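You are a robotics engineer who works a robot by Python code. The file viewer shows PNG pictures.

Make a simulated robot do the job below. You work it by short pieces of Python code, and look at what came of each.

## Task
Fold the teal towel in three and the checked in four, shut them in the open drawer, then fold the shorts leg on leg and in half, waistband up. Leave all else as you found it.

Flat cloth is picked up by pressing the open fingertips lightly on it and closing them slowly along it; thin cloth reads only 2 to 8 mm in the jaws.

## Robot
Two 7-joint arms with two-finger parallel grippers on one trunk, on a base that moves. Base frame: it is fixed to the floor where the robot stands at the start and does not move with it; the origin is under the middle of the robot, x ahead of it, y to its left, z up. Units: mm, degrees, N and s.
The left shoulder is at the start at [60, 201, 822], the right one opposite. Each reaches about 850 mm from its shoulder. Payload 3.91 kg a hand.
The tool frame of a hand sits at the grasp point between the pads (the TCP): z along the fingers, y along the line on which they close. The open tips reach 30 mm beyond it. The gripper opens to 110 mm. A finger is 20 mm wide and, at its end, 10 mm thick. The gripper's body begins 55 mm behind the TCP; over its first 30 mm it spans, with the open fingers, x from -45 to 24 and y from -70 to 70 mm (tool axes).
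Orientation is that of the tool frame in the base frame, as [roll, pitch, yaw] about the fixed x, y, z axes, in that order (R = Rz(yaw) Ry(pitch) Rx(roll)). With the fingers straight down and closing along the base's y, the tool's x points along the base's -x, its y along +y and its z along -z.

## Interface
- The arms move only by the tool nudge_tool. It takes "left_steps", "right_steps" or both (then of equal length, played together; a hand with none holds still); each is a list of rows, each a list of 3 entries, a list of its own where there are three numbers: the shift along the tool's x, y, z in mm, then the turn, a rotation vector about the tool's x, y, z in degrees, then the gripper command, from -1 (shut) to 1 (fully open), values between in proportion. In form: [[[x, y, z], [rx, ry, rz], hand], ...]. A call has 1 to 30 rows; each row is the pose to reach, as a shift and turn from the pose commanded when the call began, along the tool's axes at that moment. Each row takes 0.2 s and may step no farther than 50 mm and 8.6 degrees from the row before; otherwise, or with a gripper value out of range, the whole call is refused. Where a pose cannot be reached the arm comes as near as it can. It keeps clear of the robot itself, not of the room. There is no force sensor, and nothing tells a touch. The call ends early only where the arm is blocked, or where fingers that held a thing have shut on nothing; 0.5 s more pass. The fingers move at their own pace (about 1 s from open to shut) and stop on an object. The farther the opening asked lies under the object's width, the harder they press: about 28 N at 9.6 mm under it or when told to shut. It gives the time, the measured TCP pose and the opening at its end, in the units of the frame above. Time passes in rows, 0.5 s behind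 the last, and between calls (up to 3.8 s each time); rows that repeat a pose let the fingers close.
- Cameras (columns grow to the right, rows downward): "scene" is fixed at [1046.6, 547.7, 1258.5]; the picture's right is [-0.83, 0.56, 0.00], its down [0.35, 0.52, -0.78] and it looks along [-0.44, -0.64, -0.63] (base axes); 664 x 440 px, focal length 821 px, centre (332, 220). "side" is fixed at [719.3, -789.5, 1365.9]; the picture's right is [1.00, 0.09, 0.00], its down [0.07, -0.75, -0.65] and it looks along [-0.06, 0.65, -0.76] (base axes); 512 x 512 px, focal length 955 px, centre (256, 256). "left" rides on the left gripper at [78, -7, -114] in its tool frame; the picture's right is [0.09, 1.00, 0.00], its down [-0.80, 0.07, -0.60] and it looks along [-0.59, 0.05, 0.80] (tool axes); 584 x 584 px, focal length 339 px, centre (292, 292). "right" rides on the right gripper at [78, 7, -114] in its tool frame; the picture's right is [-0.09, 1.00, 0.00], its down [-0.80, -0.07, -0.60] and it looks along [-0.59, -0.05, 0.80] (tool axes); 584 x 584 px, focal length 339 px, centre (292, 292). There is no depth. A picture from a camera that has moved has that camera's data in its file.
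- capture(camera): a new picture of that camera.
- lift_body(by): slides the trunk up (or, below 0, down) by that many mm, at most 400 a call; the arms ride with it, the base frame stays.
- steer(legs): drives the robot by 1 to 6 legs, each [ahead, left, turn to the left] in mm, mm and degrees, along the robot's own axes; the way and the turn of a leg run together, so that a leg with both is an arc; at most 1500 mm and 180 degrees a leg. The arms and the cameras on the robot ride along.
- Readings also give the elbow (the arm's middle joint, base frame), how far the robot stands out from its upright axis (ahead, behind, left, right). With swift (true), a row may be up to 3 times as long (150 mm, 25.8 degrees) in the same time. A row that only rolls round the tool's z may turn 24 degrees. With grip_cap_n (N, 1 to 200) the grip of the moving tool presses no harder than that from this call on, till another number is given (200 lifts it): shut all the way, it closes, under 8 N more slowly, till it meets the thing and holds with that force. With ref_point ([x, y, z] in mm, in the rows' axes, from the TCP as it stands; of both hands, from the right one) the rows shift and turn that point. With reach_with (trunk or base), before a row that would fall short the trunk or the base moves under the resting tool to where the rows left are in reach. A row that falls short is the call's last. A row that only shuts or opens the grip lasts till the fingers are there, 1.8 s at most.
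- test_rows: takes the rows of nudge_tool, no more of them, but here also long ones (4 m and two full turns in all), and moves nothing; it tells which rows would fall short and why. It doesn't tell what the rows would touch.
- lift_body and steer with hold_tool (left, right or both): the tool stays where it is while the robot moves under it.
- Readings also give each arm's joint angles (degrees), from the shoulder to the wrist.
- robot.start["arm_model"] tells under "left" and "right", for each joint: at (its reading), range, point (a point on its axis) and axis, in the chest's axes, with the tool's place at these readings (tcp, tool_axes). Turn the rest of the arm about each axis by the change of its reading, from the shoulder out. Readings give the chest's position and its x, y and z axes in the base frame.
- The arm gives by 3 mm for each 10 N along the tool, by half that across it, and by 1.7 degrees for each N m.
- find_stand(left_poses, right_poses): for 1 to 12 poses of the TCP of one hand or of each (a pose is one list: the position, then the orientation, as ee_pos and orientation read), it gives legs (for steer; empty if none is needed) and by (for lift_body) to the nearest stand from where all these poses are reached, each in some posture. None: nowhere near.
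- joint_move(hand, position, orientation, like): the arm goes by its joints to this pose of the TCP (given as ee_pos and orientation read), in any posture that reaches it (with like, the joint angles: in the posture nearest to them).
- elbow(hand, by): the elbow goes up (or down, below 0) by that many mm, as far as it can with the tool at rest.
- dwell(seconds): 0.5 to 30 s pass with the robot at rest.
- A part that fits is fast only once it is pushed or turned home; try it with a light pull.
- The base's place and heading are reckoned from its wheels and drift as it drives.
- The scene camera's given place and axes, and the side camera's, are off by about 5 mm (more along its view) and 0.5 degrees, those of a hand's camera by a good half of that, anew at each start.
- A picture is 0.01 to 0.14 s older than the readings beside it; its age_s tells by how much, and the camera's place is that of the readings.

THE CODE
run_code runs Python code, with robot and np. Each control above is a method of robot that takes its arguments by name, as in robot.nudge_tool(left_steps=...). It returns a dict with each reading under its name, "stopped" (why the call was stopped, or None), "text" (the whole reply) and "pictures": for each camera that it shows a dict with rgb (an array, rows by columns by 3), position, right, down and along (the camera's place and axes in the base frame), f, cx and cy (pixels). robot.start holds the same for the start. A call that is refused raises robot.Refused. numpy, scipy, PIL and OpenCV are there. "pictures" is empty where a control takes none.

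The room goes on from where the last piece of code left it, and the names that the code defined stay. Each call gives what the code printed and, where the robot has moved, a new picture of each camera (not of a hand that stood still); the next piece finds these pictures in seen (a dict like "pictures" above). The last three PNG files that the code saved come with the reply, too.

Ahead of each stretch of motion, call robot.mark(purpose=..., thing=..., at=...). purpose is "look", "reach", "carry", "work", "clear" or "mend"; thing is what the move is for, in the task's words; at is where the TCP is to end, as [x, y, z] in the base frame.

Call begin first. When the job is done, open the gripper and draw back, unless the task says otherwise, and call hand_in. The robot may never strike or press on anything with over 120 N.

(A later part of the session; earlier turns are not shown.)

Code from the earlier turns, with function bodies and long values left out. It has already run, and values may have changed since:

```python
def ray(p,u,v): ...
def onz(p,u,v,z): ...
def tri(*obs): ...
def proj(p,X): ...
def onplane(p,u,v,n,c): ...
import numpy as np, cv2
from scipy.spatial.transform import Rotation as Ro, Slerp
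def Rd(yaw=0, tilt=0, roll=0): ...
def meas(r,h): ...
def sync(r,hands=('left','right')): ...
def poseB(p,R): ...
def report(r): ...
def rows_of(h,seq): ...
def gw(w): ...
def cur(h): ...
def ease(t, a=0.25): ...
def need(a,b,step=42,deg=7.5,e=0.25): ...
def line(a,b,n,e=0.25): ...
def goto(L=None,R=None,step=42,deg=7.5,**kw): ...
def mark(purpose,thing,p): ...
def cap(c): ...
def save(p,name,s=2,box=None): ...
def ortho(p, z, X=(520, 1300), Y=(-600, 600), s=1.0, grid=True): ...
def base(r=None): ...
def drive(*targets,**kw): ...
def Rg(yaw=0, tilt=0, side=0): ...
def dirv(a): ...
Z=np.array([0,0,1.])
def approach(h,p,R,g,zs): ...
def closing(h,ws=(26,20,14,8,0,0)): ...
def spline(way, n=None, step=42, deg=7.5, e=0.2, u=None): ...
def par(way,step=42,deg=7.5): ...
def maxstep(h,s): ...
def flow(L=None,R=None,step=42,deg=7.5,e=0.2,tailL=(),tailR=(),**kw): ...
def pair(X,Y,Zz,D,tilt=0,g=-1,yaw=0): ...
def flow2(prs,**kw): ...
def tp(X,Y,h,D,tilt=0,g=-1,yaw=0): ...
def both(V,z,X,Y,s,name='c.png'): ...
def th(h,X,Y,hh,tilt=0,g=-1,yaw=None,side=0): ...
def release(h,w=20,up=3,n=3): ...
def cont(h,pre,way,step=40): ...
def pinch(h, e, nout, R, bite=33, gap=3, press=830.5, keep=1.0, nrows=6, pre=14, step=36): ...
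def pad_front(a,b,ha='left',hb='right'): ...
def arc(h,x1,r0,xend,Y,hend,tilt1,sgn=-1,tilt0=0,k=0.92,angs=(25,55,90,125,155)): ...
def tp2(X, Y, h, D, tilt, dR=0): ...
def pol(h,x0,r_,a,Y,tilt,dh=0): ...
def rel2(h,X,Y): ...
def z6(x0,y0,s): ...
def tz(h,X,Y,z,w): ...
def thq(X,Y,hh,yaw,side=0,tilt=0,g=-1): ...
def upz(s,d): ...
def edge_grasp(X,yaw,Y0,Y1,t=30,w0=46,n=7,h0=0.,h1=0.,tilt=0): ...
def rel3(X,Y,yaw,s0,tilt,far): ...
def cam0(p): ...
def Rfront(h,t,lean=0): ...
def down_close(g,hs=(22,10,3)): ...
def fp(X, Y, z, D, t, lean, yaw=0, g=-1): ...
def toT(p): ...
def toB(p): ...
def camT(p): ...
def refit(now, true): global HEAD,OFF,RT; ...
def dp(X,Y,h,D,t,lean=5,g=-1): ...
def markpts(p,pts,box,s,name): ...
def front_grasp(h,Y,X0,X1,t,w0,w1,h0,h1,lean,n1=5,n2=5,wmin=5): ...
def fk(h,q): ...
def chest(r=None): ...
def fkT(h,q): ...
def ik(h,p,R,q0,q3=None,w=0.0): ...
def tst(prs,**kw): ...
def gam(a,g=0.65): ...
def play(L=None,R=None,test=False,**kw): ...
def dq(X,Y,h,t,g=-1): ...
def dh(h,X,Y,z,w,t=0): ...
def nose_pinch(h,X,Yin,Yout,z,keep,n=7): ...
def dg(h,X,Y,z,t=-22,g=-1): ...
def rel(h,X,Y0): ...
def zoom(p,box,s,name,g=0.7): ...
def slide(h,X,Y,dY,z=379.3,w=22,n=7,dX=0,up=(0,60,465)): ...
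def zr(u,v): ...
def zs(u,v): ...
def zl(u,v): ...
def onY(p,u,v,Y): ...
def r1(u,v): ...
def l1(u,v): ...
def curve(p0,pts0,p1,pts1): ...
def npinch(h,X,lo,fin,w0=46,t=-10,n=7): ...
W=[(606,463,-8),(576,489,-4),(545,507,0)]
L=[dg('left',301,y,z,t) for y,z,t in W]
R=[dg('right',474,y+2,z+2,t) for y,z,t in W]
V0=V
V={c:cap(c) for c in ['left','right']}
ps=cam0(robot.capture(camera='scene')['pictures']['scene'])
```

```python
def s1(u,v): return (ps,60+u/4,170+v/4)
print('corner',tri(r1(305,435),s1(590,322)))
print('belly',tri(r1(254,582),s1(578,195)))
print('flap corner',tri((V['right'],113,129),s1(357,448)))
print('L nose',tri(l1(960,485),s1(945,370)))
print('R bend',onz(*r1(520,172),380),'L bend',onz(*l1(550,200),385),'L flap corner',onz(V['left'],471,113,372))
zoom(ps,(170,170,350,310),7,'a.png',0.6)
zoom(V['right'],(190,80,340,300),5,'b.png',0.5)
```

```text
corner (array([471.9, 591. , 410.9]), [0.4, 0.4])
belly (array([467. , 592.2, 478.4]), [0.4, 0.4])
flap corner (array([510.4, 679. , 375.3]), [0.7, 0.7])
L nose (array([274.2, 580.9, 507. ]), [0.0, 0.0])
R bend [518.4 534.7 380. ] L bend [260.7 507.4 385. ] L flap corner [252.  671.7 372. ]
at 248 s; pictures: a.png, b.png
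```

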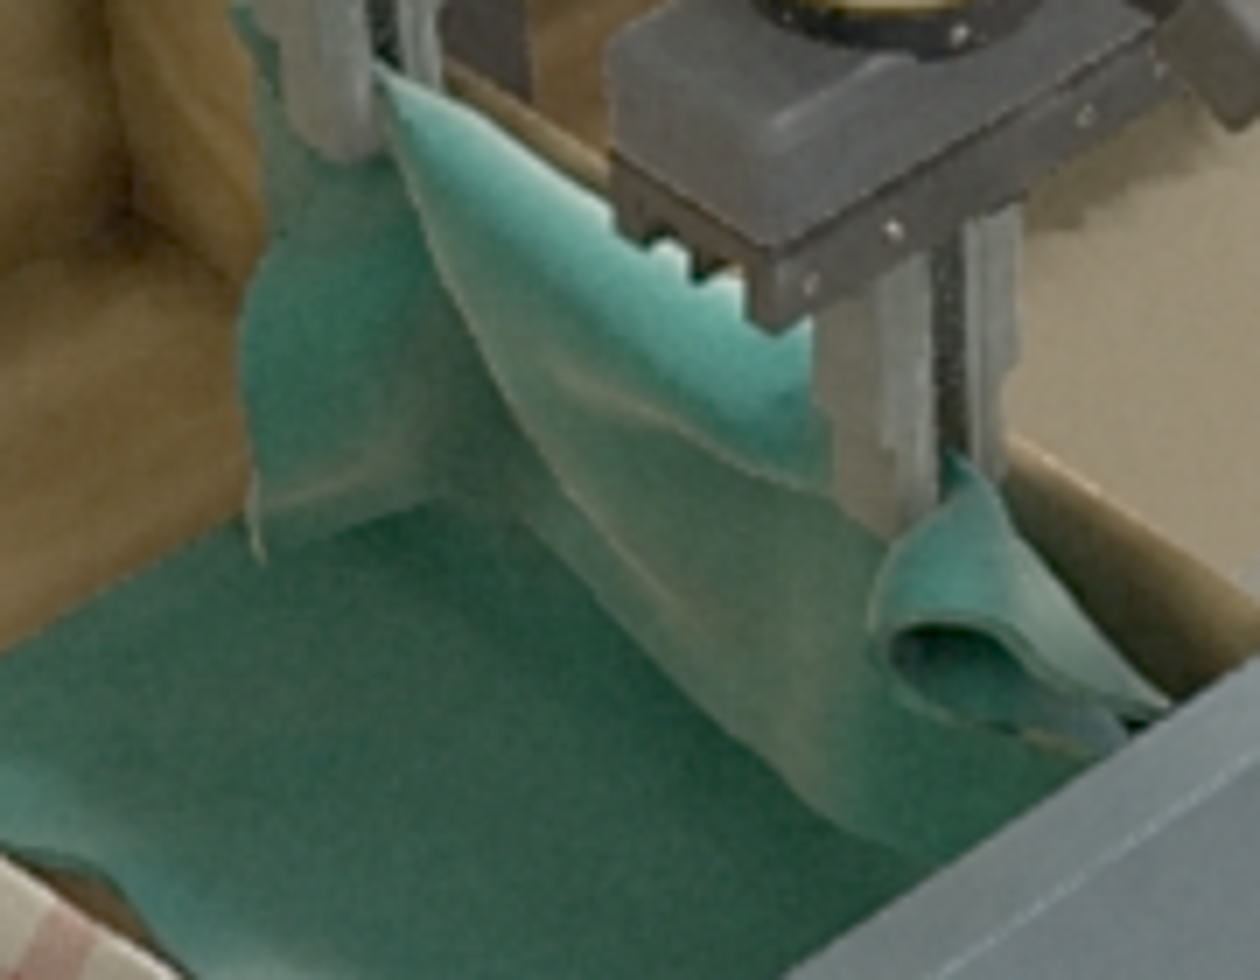

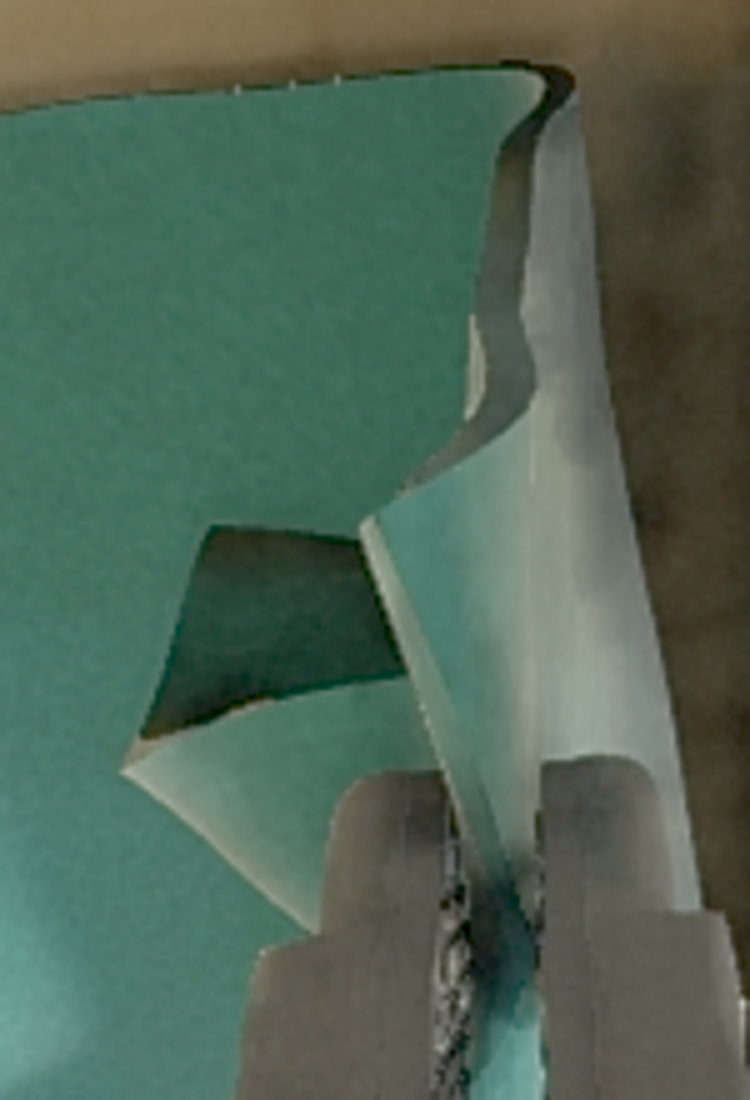

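```python
def dy(h,X,Y,z,t,spin,g=-1,lean=0):
    R=Ro.from_euler('z',90,degrees=True).as_matrix()@Rfront(h,t,lean)@Ro.from_euler('z',-spin,degrees=True).as_matrix()
    return (np.array([X,Y,z],float)-30*R[:,2],R,g)
print(dy('right',474,547,509,0,-35)[1].round(2))
L=[dg('left',301,548,505,-10)]; R=[dy('right',476,549,507,-10,-35)]
print(tst(list(zip(L,R))))
mark('mend','teal towel',R[-1][0])
r=flow(L,R)
V0=V; V={c:cap(c) for c in ['left','right']}
zoom(V['right'],(130,40,530,360),3,'b.png',0.6)
ps=cam0(robot.capture(camera='scene')['pictures']['scene']); zoom(ps,(140,160,350,340),6,'a.png',0.6)
```

```text
[[ 0.8 -0.6  0. ]
 [-0.6 -0.8  0. ]
 [ 0.   0.  -1. ]]
every row is in reach
rows 7
t 249.5 stopped: None
  left T [300.2 554.  533.8] cmd-meas [ 0.8 -0.8  0.7] ang 0.2 w 8.4 q [-48.2, 77.1, -25.0, 91.2, 27.1, 37.0, -68.3] elb [ 231.  460. 1013.]
  right T [474.8 554.5 536.4] cmd-meas [ 1.2 -0.3  0.1] ang 0.2 w 5.1 q [1.9, 55.9, -10.3, 105.0, -28.5, 29.8, -42.3] elb [ 507.  486. 1032.]
  chest [194. 185. 857.] base [214.1, -187.1, 3.6]
at 251 s; pictures: scene, right, left, side, b.png, a.png
```

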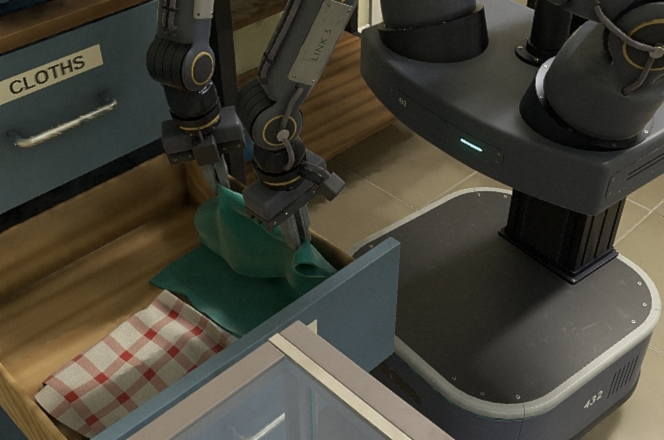

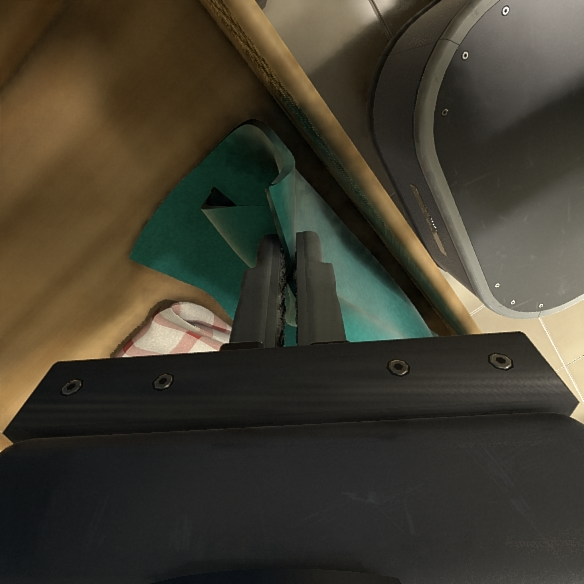

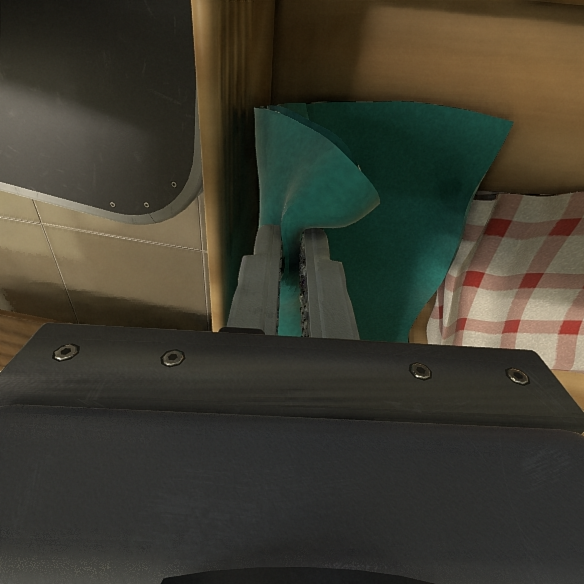

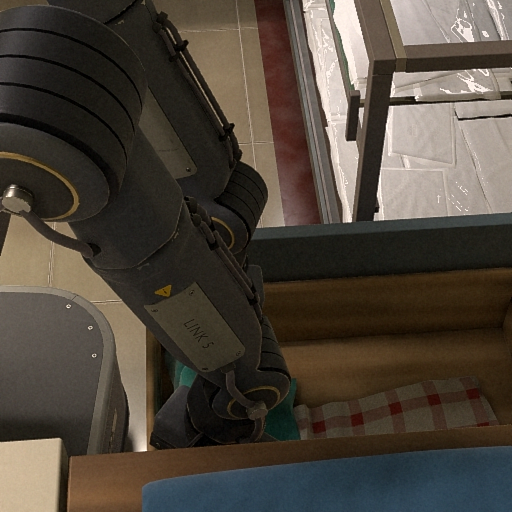

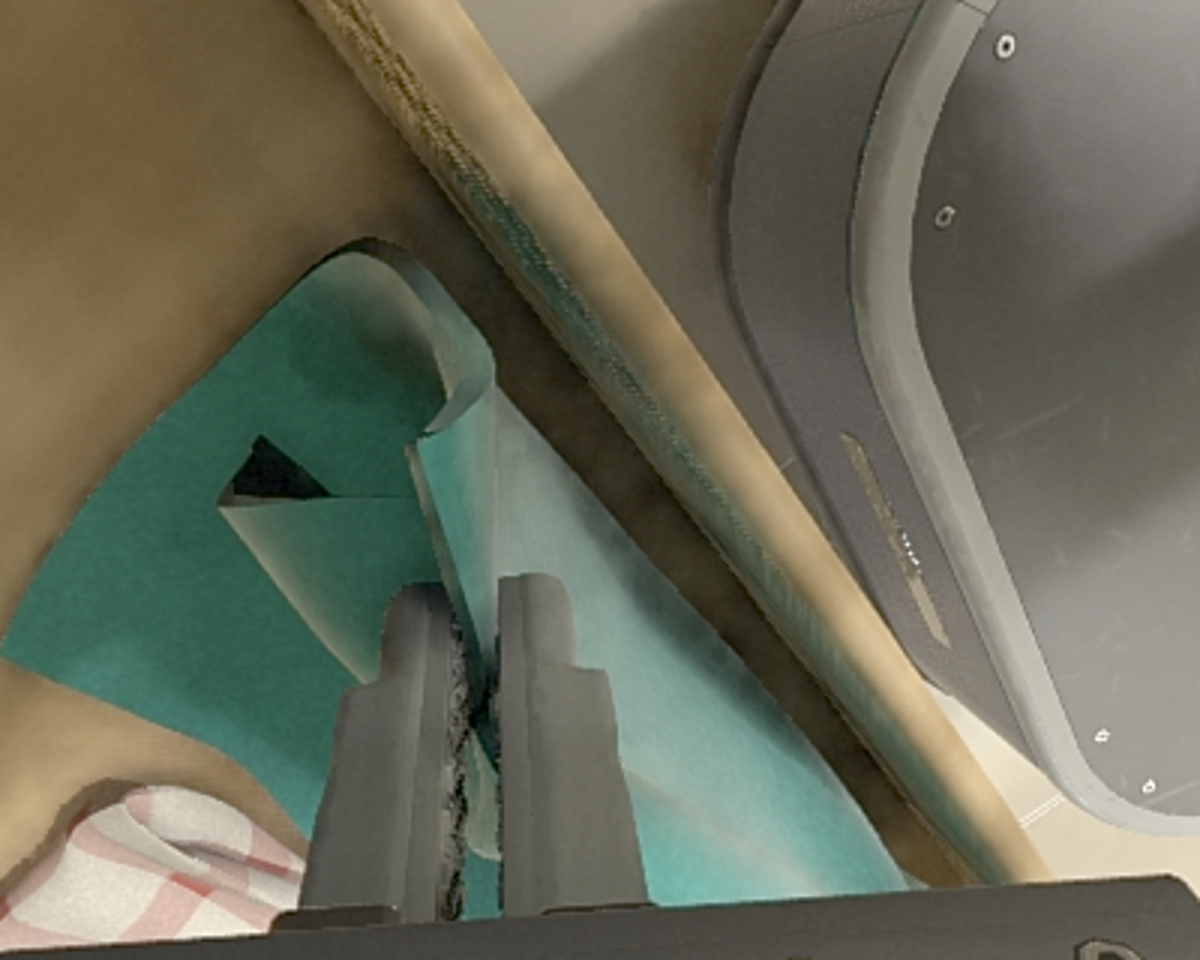

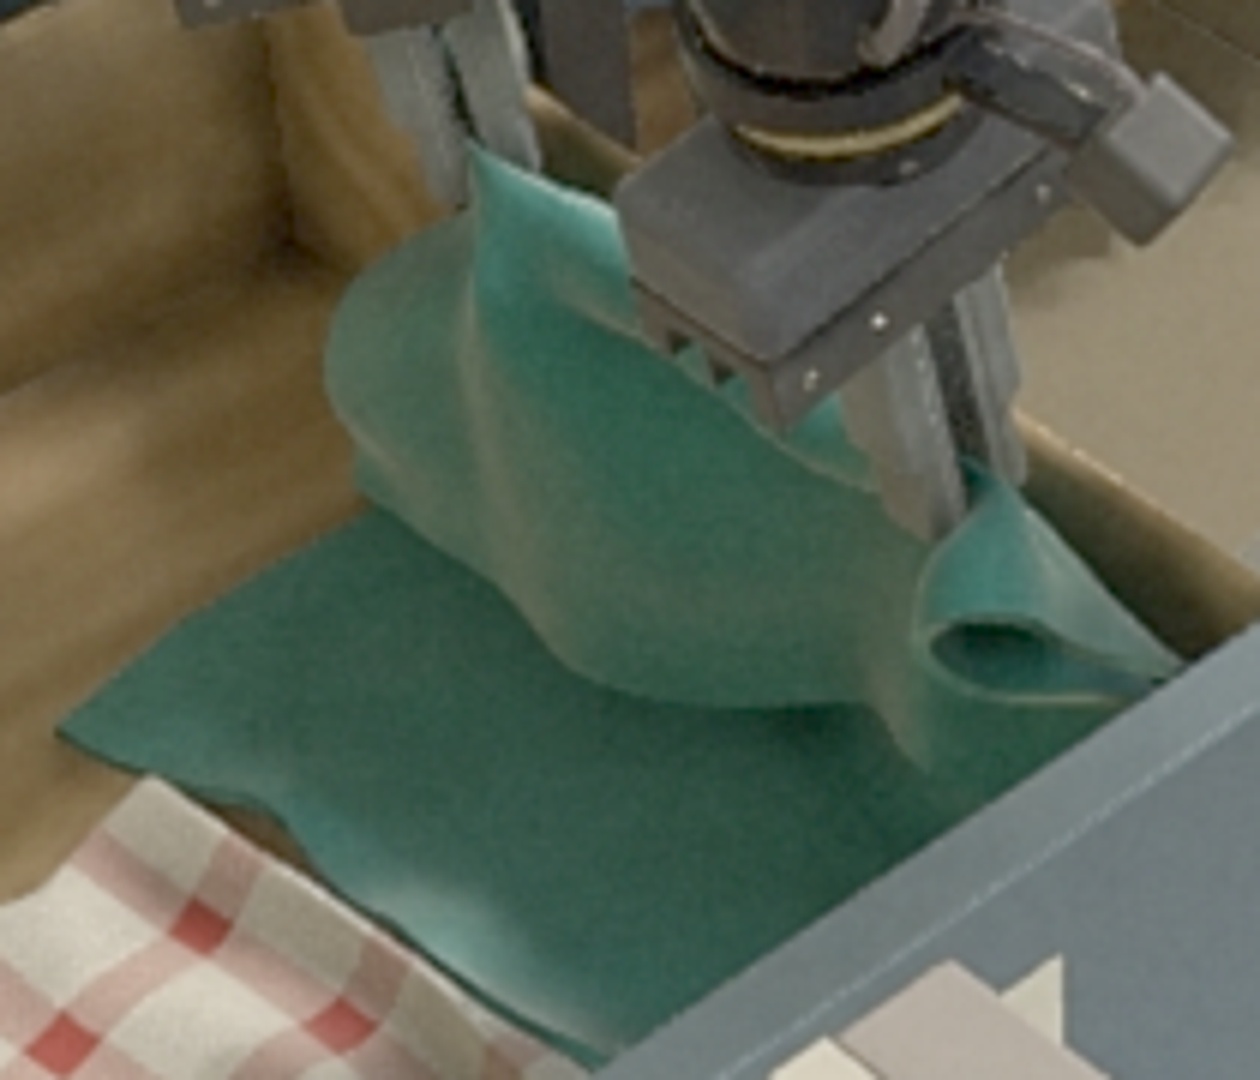

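```python
def s2(u,v): return (ps,140+u/6,160+v/6)
print('corner',tri(r1(262,437),s2(357,490)))
print('belly',tri(r1(220,505),s2(327,370)))
for uv in [(500,585),(570,670),(700,705),(860,705),(925,772)]:
    print(uv,[onz(*s2(*uv),z).round(0) for z in (380,400,420)])
zoom(V['left'],(220,80,520,340),4,'c.png',0.6)
zoom(V['right'],(180,100,340,360),4.5,'b.png',0.5)
```

```text
corner (array([506.5, 578.5, 400.4]), [2.8, 2.8])
belly (array([506.9, 584.5, 444.8]), [1.1, 1.1])
(500, 585) [array([471., 564., 380.]), array([452., 577., 400.]), array([433., 590., 420.])]
(570, 670) [array([432., 572., 380.]), array([414., 585., 400.]), array([396., 597., 420.])]
(700, 705) [array([398., 556., 380.]), array([381., 569., 400.]), array([364., 582., 420.])]
(860, 705) [array([369., 526., 380.]), array([352., 540., 400.]), array([336., 554., 420.])]
(925, 772) [array([338., 531., 380.]), array([323., 545., 400.]), array([307., 558., 420.])]
at 251 s; pictures: c.png, b.png
```

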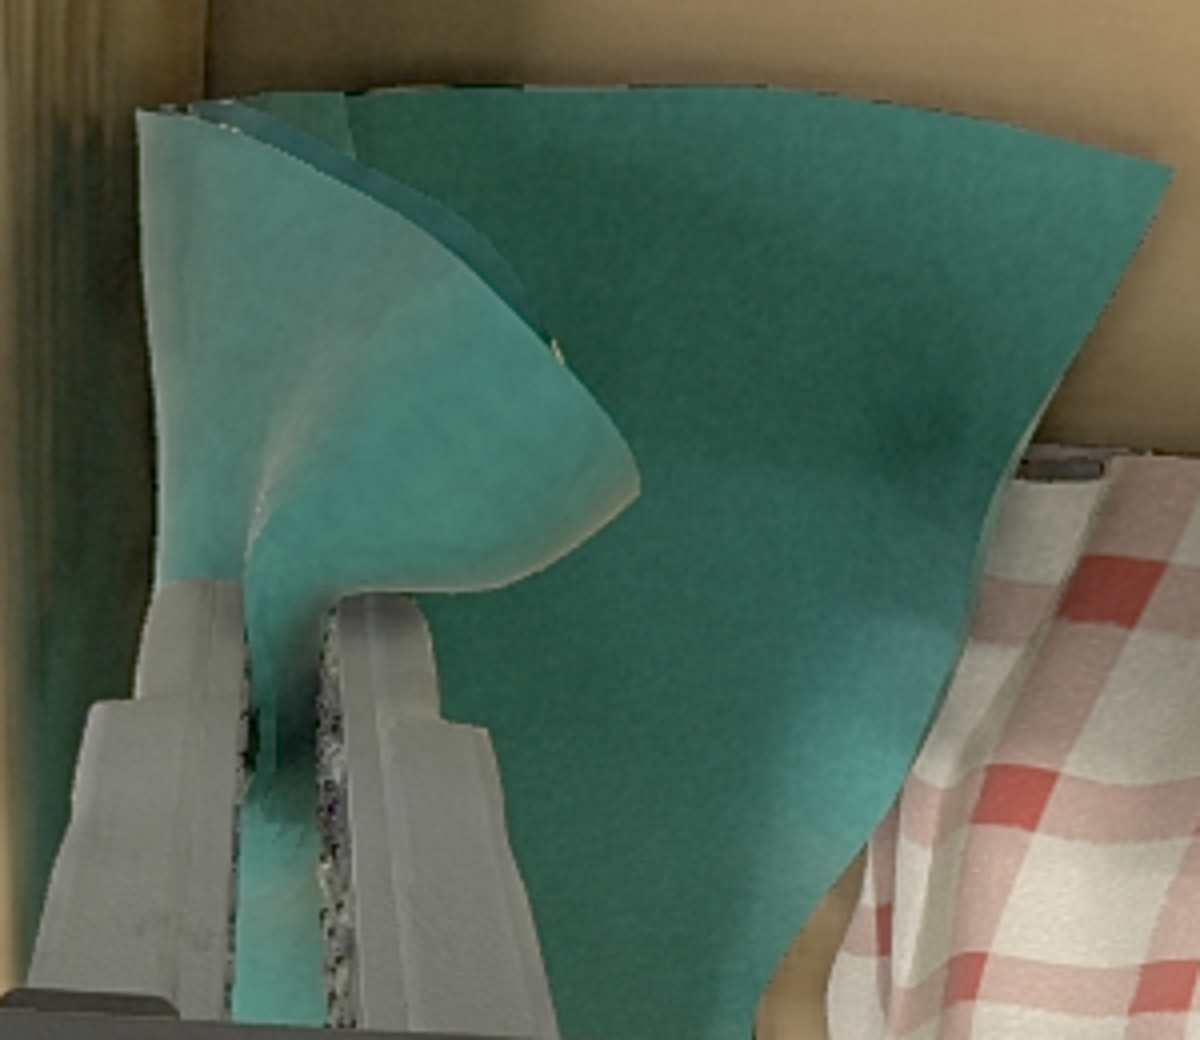

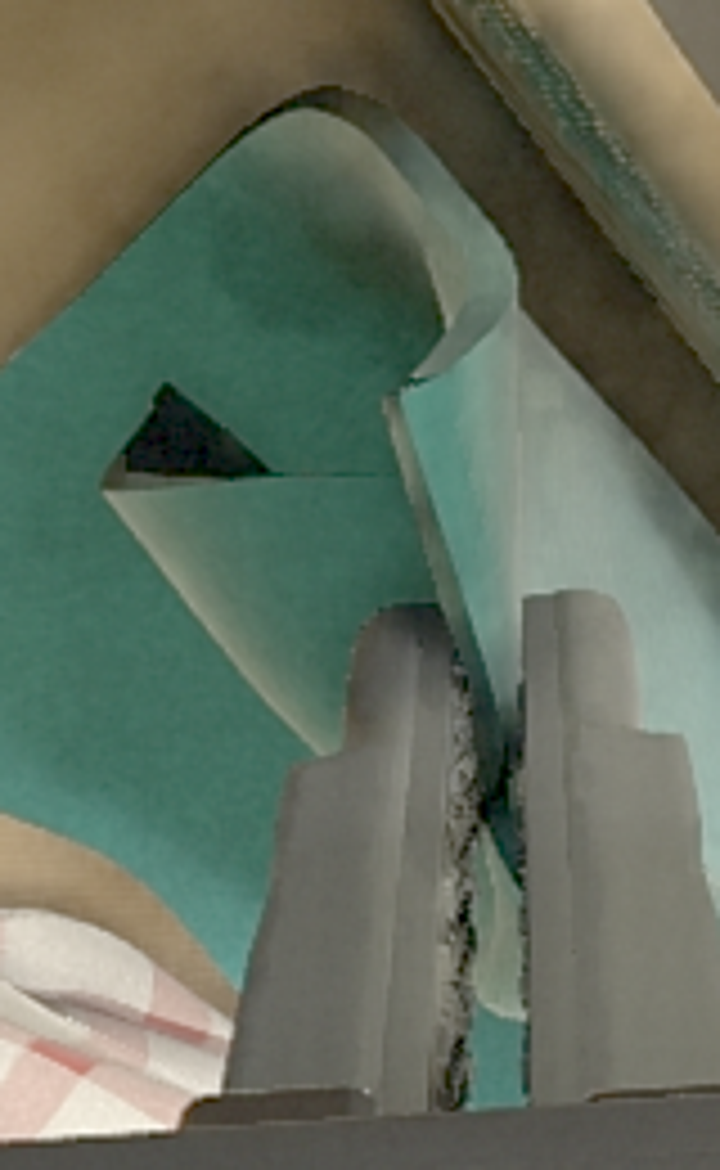

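```python
def housing(p):
    P=np.array([[x,y,z] for x in (55,103) for y in (-22,36) for z in (-148,-103)],float)
    return p[0]+P@p[1].T
def clr(p):
    H=housing(p); 
    # distance of the box's hull samples to the handle box
    S_=np.array([a*(1-t)+b*t for a in H for b in H for t in np.linspace(0,1,7)])
    d=np.maximum(0,np.maximum(np.array([551,645,660])-S_,S_-np.array([590,810,678])))
    return round(float(np.linalg.norm(d,axis=1).min())),round(float(H[:,0].max()))
for a in [(552,494,-24,-35),(554,482,-30,-35),(575,466,-30,-30),(600,445,-30,-20),(625,418,-30,-8),(638,392,-28,0)]:
    print(a,clr(dy('right',474,*a)))
L=[dg('left',301,554,497,-20),dg('left',301,562,488,-26)]; R=[dy('right',475,549,496,-24,-35),dy('right',474,550,481,-31,-35)]
print(tst(list(zip(L,R))))
```

```text
(552, 494, -24, -35) (38, 571)
(554, 482, -30, -35) (26, 571)
(575, 466, -30, -30) (25, 574)
(600, 445, -30, -20) (31, 578)
(625, 418, -30, -8) (63, 579)
(638, 392, -28, 0) (94, 577)
every row is in reach
at 251 s; pictures: scene, side
```

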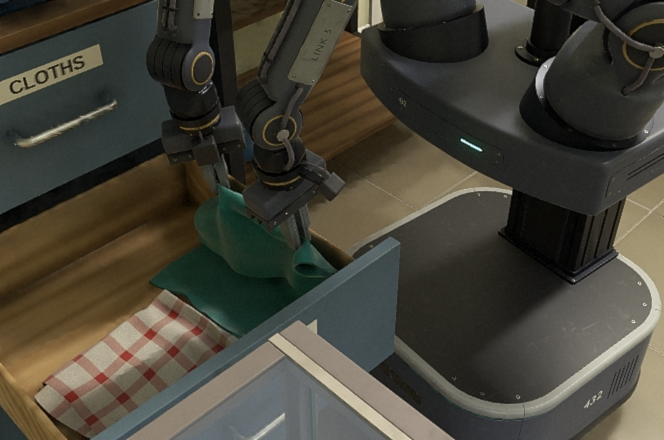

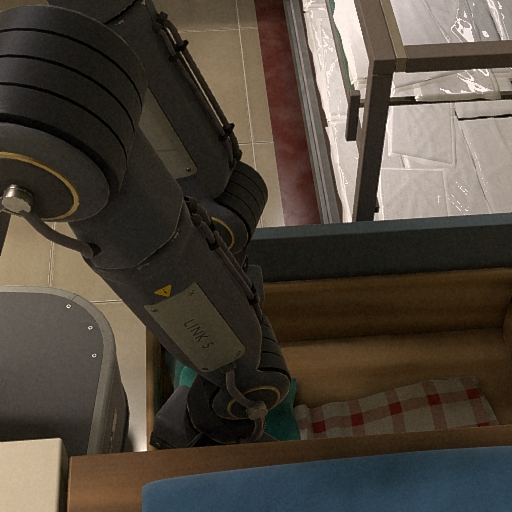

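```python
mark('mend','teal towel',R[-1][0])
r=flow(L,R,deg=6)
V0=V; V={c:cap(c) for c in ['left','right']}
zoom(V['right'],(130,40,530,360),3,'b.png',0.6)
zoom(V['left'],(160,40,560,360),3,'c.png',0.6)
ps=cam0(robot.capture(camera='scene')['pictures']['scene']); zoom(ps,(140,160,350,340),6,'a.png',0.6)
```

```text
rows 5
t 252.5 stopped: None
  left T [299.4 575.8 513.6] cmd-meas [ 1.6 -0.7  1.4] ang 0.2 w 8.4 q [-37.2, 84.3, -23.1, 73.8, 25.7, 57.8, -70.7] elb [212. 512. 958.]
  right T [472.5 566.  506.2] cmd-meas [ 1.5 -0.5  0.5] ang 0.1 w 5.1 q [4.9, 69.8, -6.4, 82.4, -22.5, 59.2, -48.2] elb [504. 524. 957.]
  chest [194. 185. 856.] base [214.1, -187.1, 3.6]
at 253 s; pictures: scene, right, left, side, b.png, c.png, a.png
```

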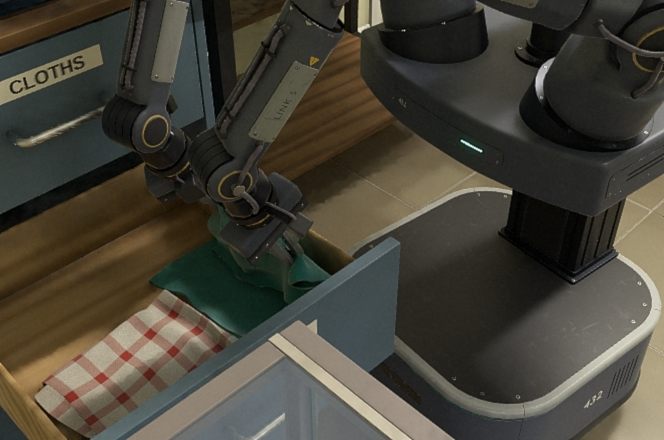

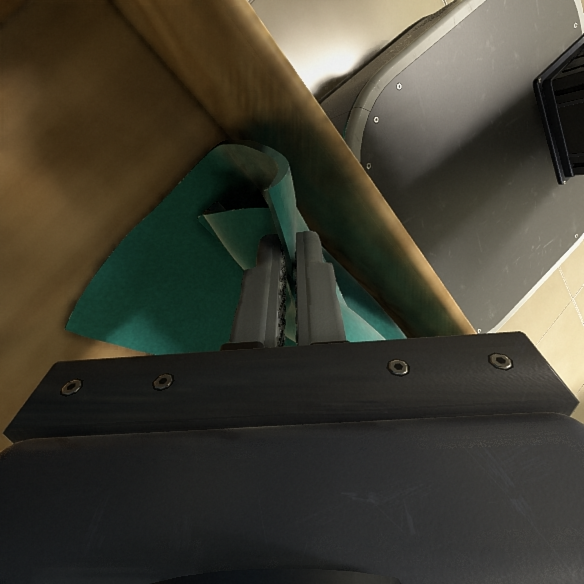

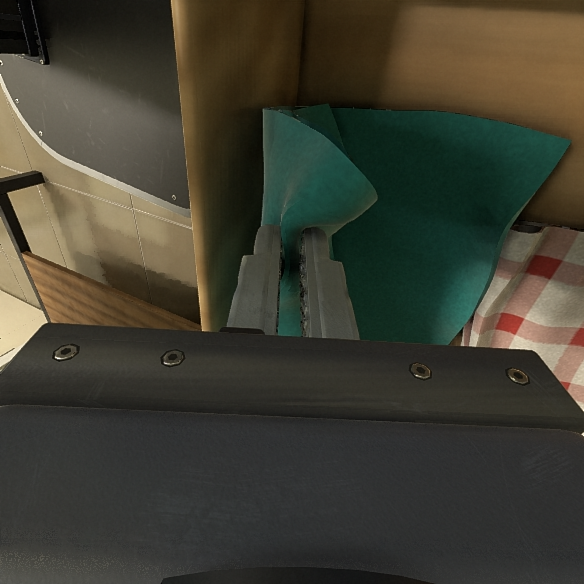

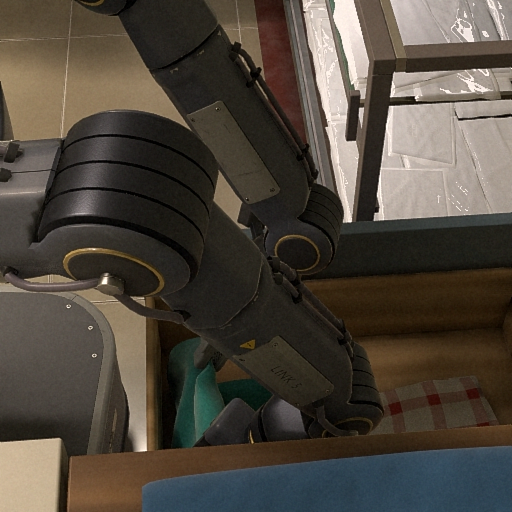

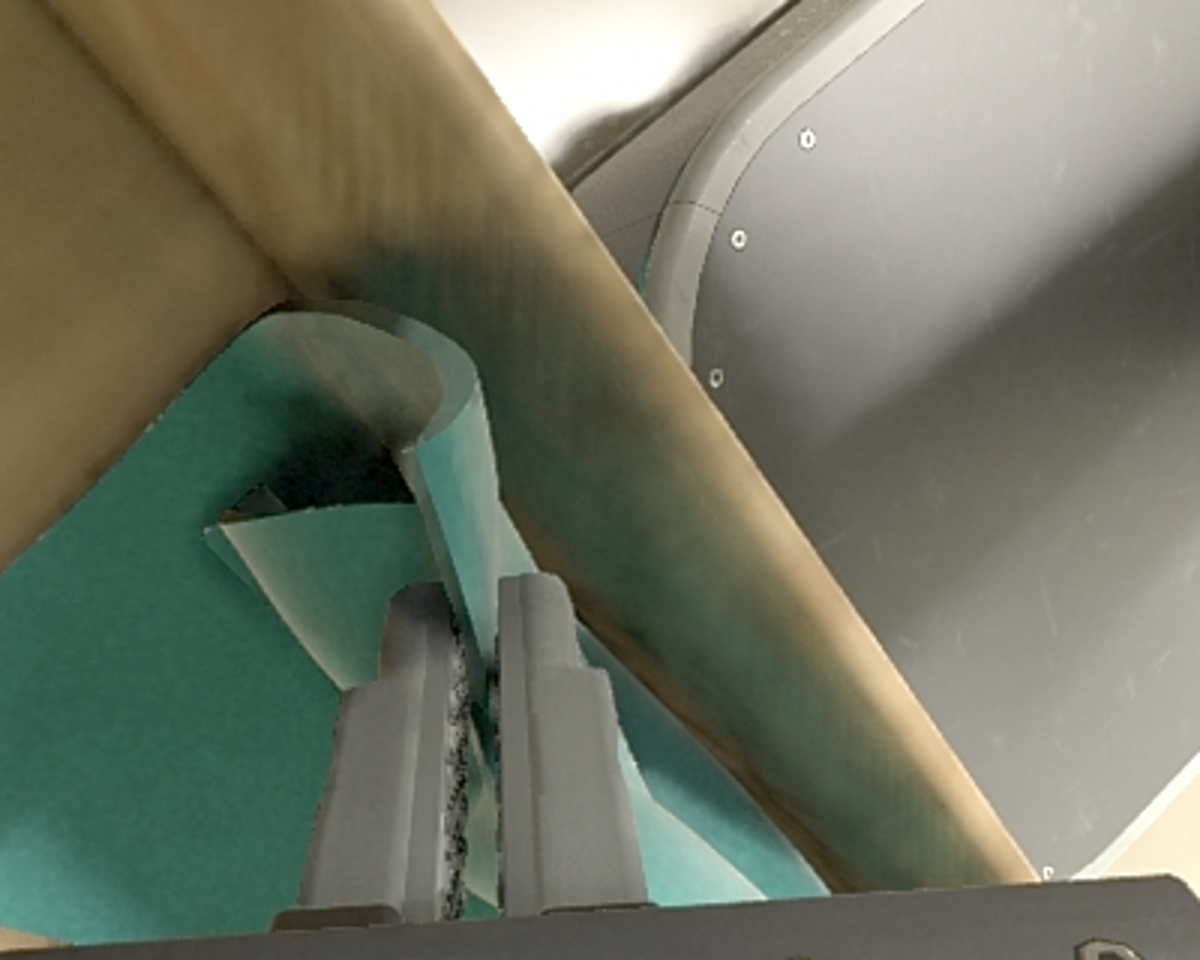

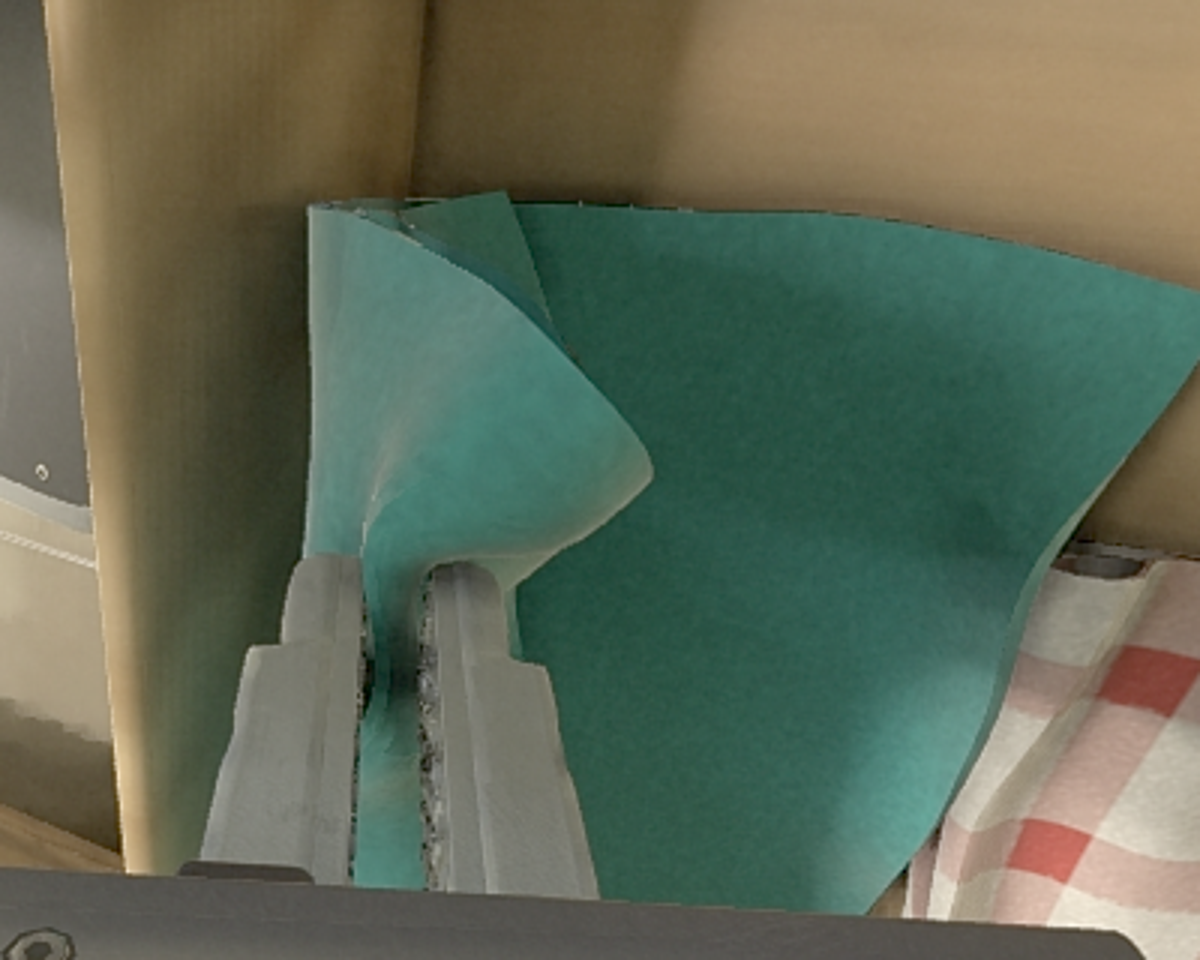

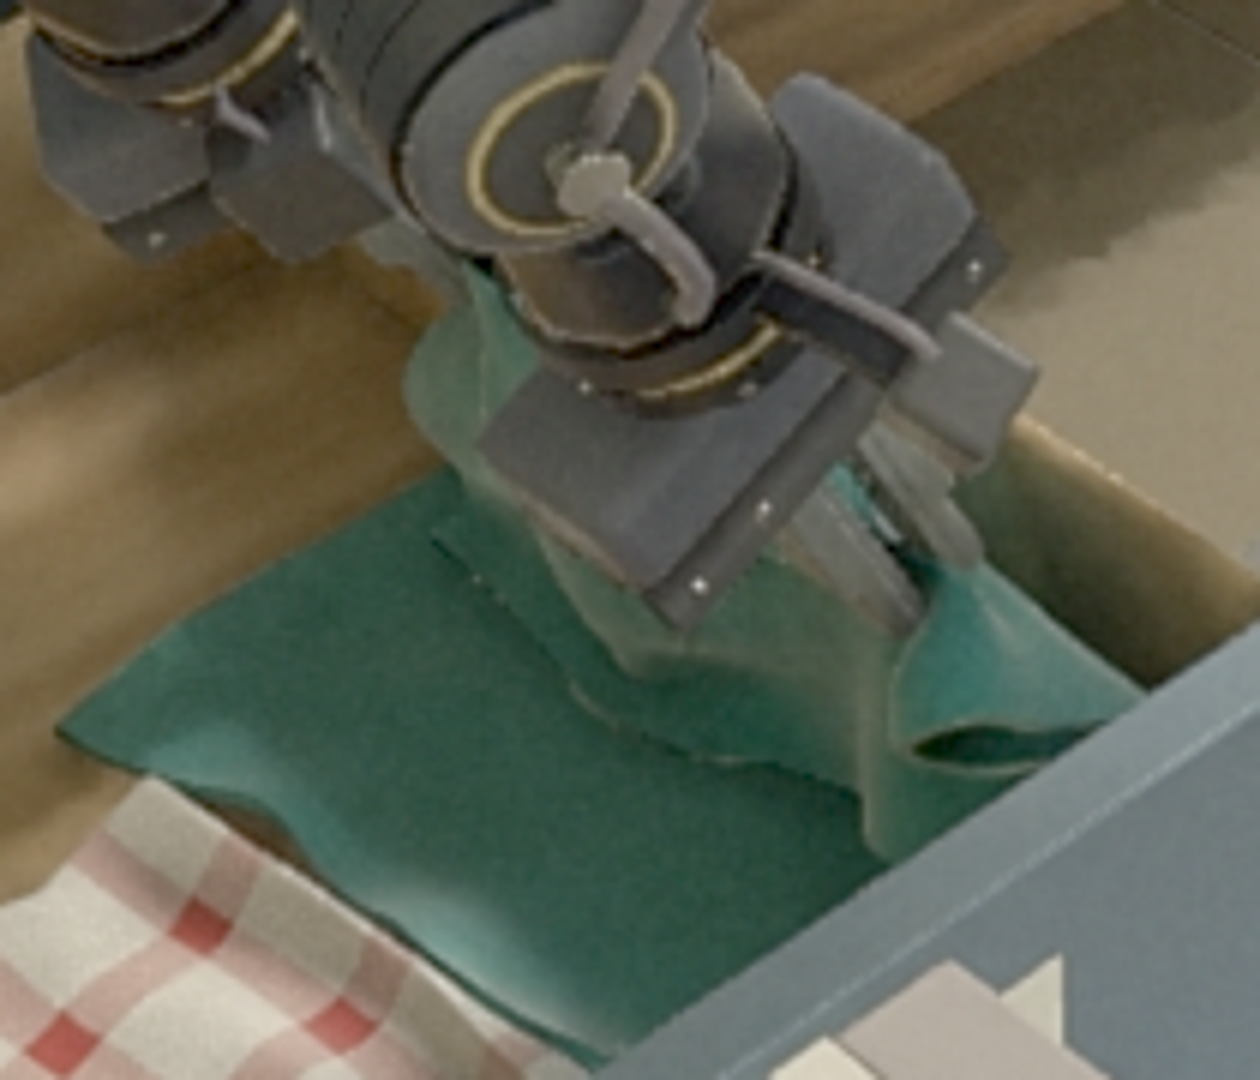

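```python
for uv in [(430,535),(480,585),(575,690),(640,735),(720,765),(860,795),(885,858)]:
    print(uv,onz(*s2(*uv),379).round(0))
def l2(u,v): return (V['left'],160+u/3,40+v/3)
print('R toe',tri(r1(205,532),s2(430,535)),'R belly',tri(r1(218,522),s2(403,380)))
print('L toe',onz(*l2(505,192),378),onz(*l2(550,325),378),onz(*l2(520,650),378))
```

```text
(430, 535) [501. 564. 379.]
(480, 585) [476. 567. 379.]
(575, 690) [426. 575. 379.]
(640, 735) [401. 574. 379.]
(720, 765) [378. 566. 379.]
(860, 795) [344. 548. 379.]
(885, 858) [323. 559. 379.]
R toe (array([498.7, 565.1, 381.2]), [0.6, 0.6]) R belly (array([504.7, 564.7, 431.3]), [0.2, 0.2])
L toe [252.5 531.8 378. ] [277.7 547.1 378. ] [362.4 554.1 378. ]
at 253 s; pictures: none, as the robot has not moved
```

```python
L=[dg('left',301,548,503,-22),dg('left',301,536,516,-18)]; R=[dy('right',475,540,502,-26,-33),dy('right',476,528,519,-22,-31)]
print(tst(list(zip(L,R))))
mark('mend','teal towel',R[-1][0])
r=flow(L,R,step=15)
V0=V; V={c:cap(c) for c in ['left','right']}
zoom(V['right'],(130,40,530,360),3,'b.png',0.6)
zoom(V['left'],(160,40,560,360),3,'c.png',0.6)
ps=cam0(robot.capture(camera='scene')['pictures']['scene']); zoom(ps,(140,160,350,340),6,'a.png',0.6)
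```

```text
every row is in reach
rows 5
t 254.5 stopped: None
  left T [299.9 545.6 543.2] cmd-meas [ 1.1 -0.3  1.3] ang 0.0 w 8.4 q [-45.6, 77.0, -24.4, 88.1, 28.2, 46.1, -70.3] elb [ 222.  472. 1010.]
  right T [475.4 539.8 546.8] cmd-meas [ 0.6 -0.6  0. ] ang 0.2 w 5.1 q [4.1, 57.6, -6.7, 99.2, -26.2, 46.2, -48.6] elb [ 516.  490. 1021.]
  chest [194. 185. 858.] base [214.1, -187.1, 3.6]
at 256 s; pictures: scene, right, left, side, b.png, c.png, a.png
```

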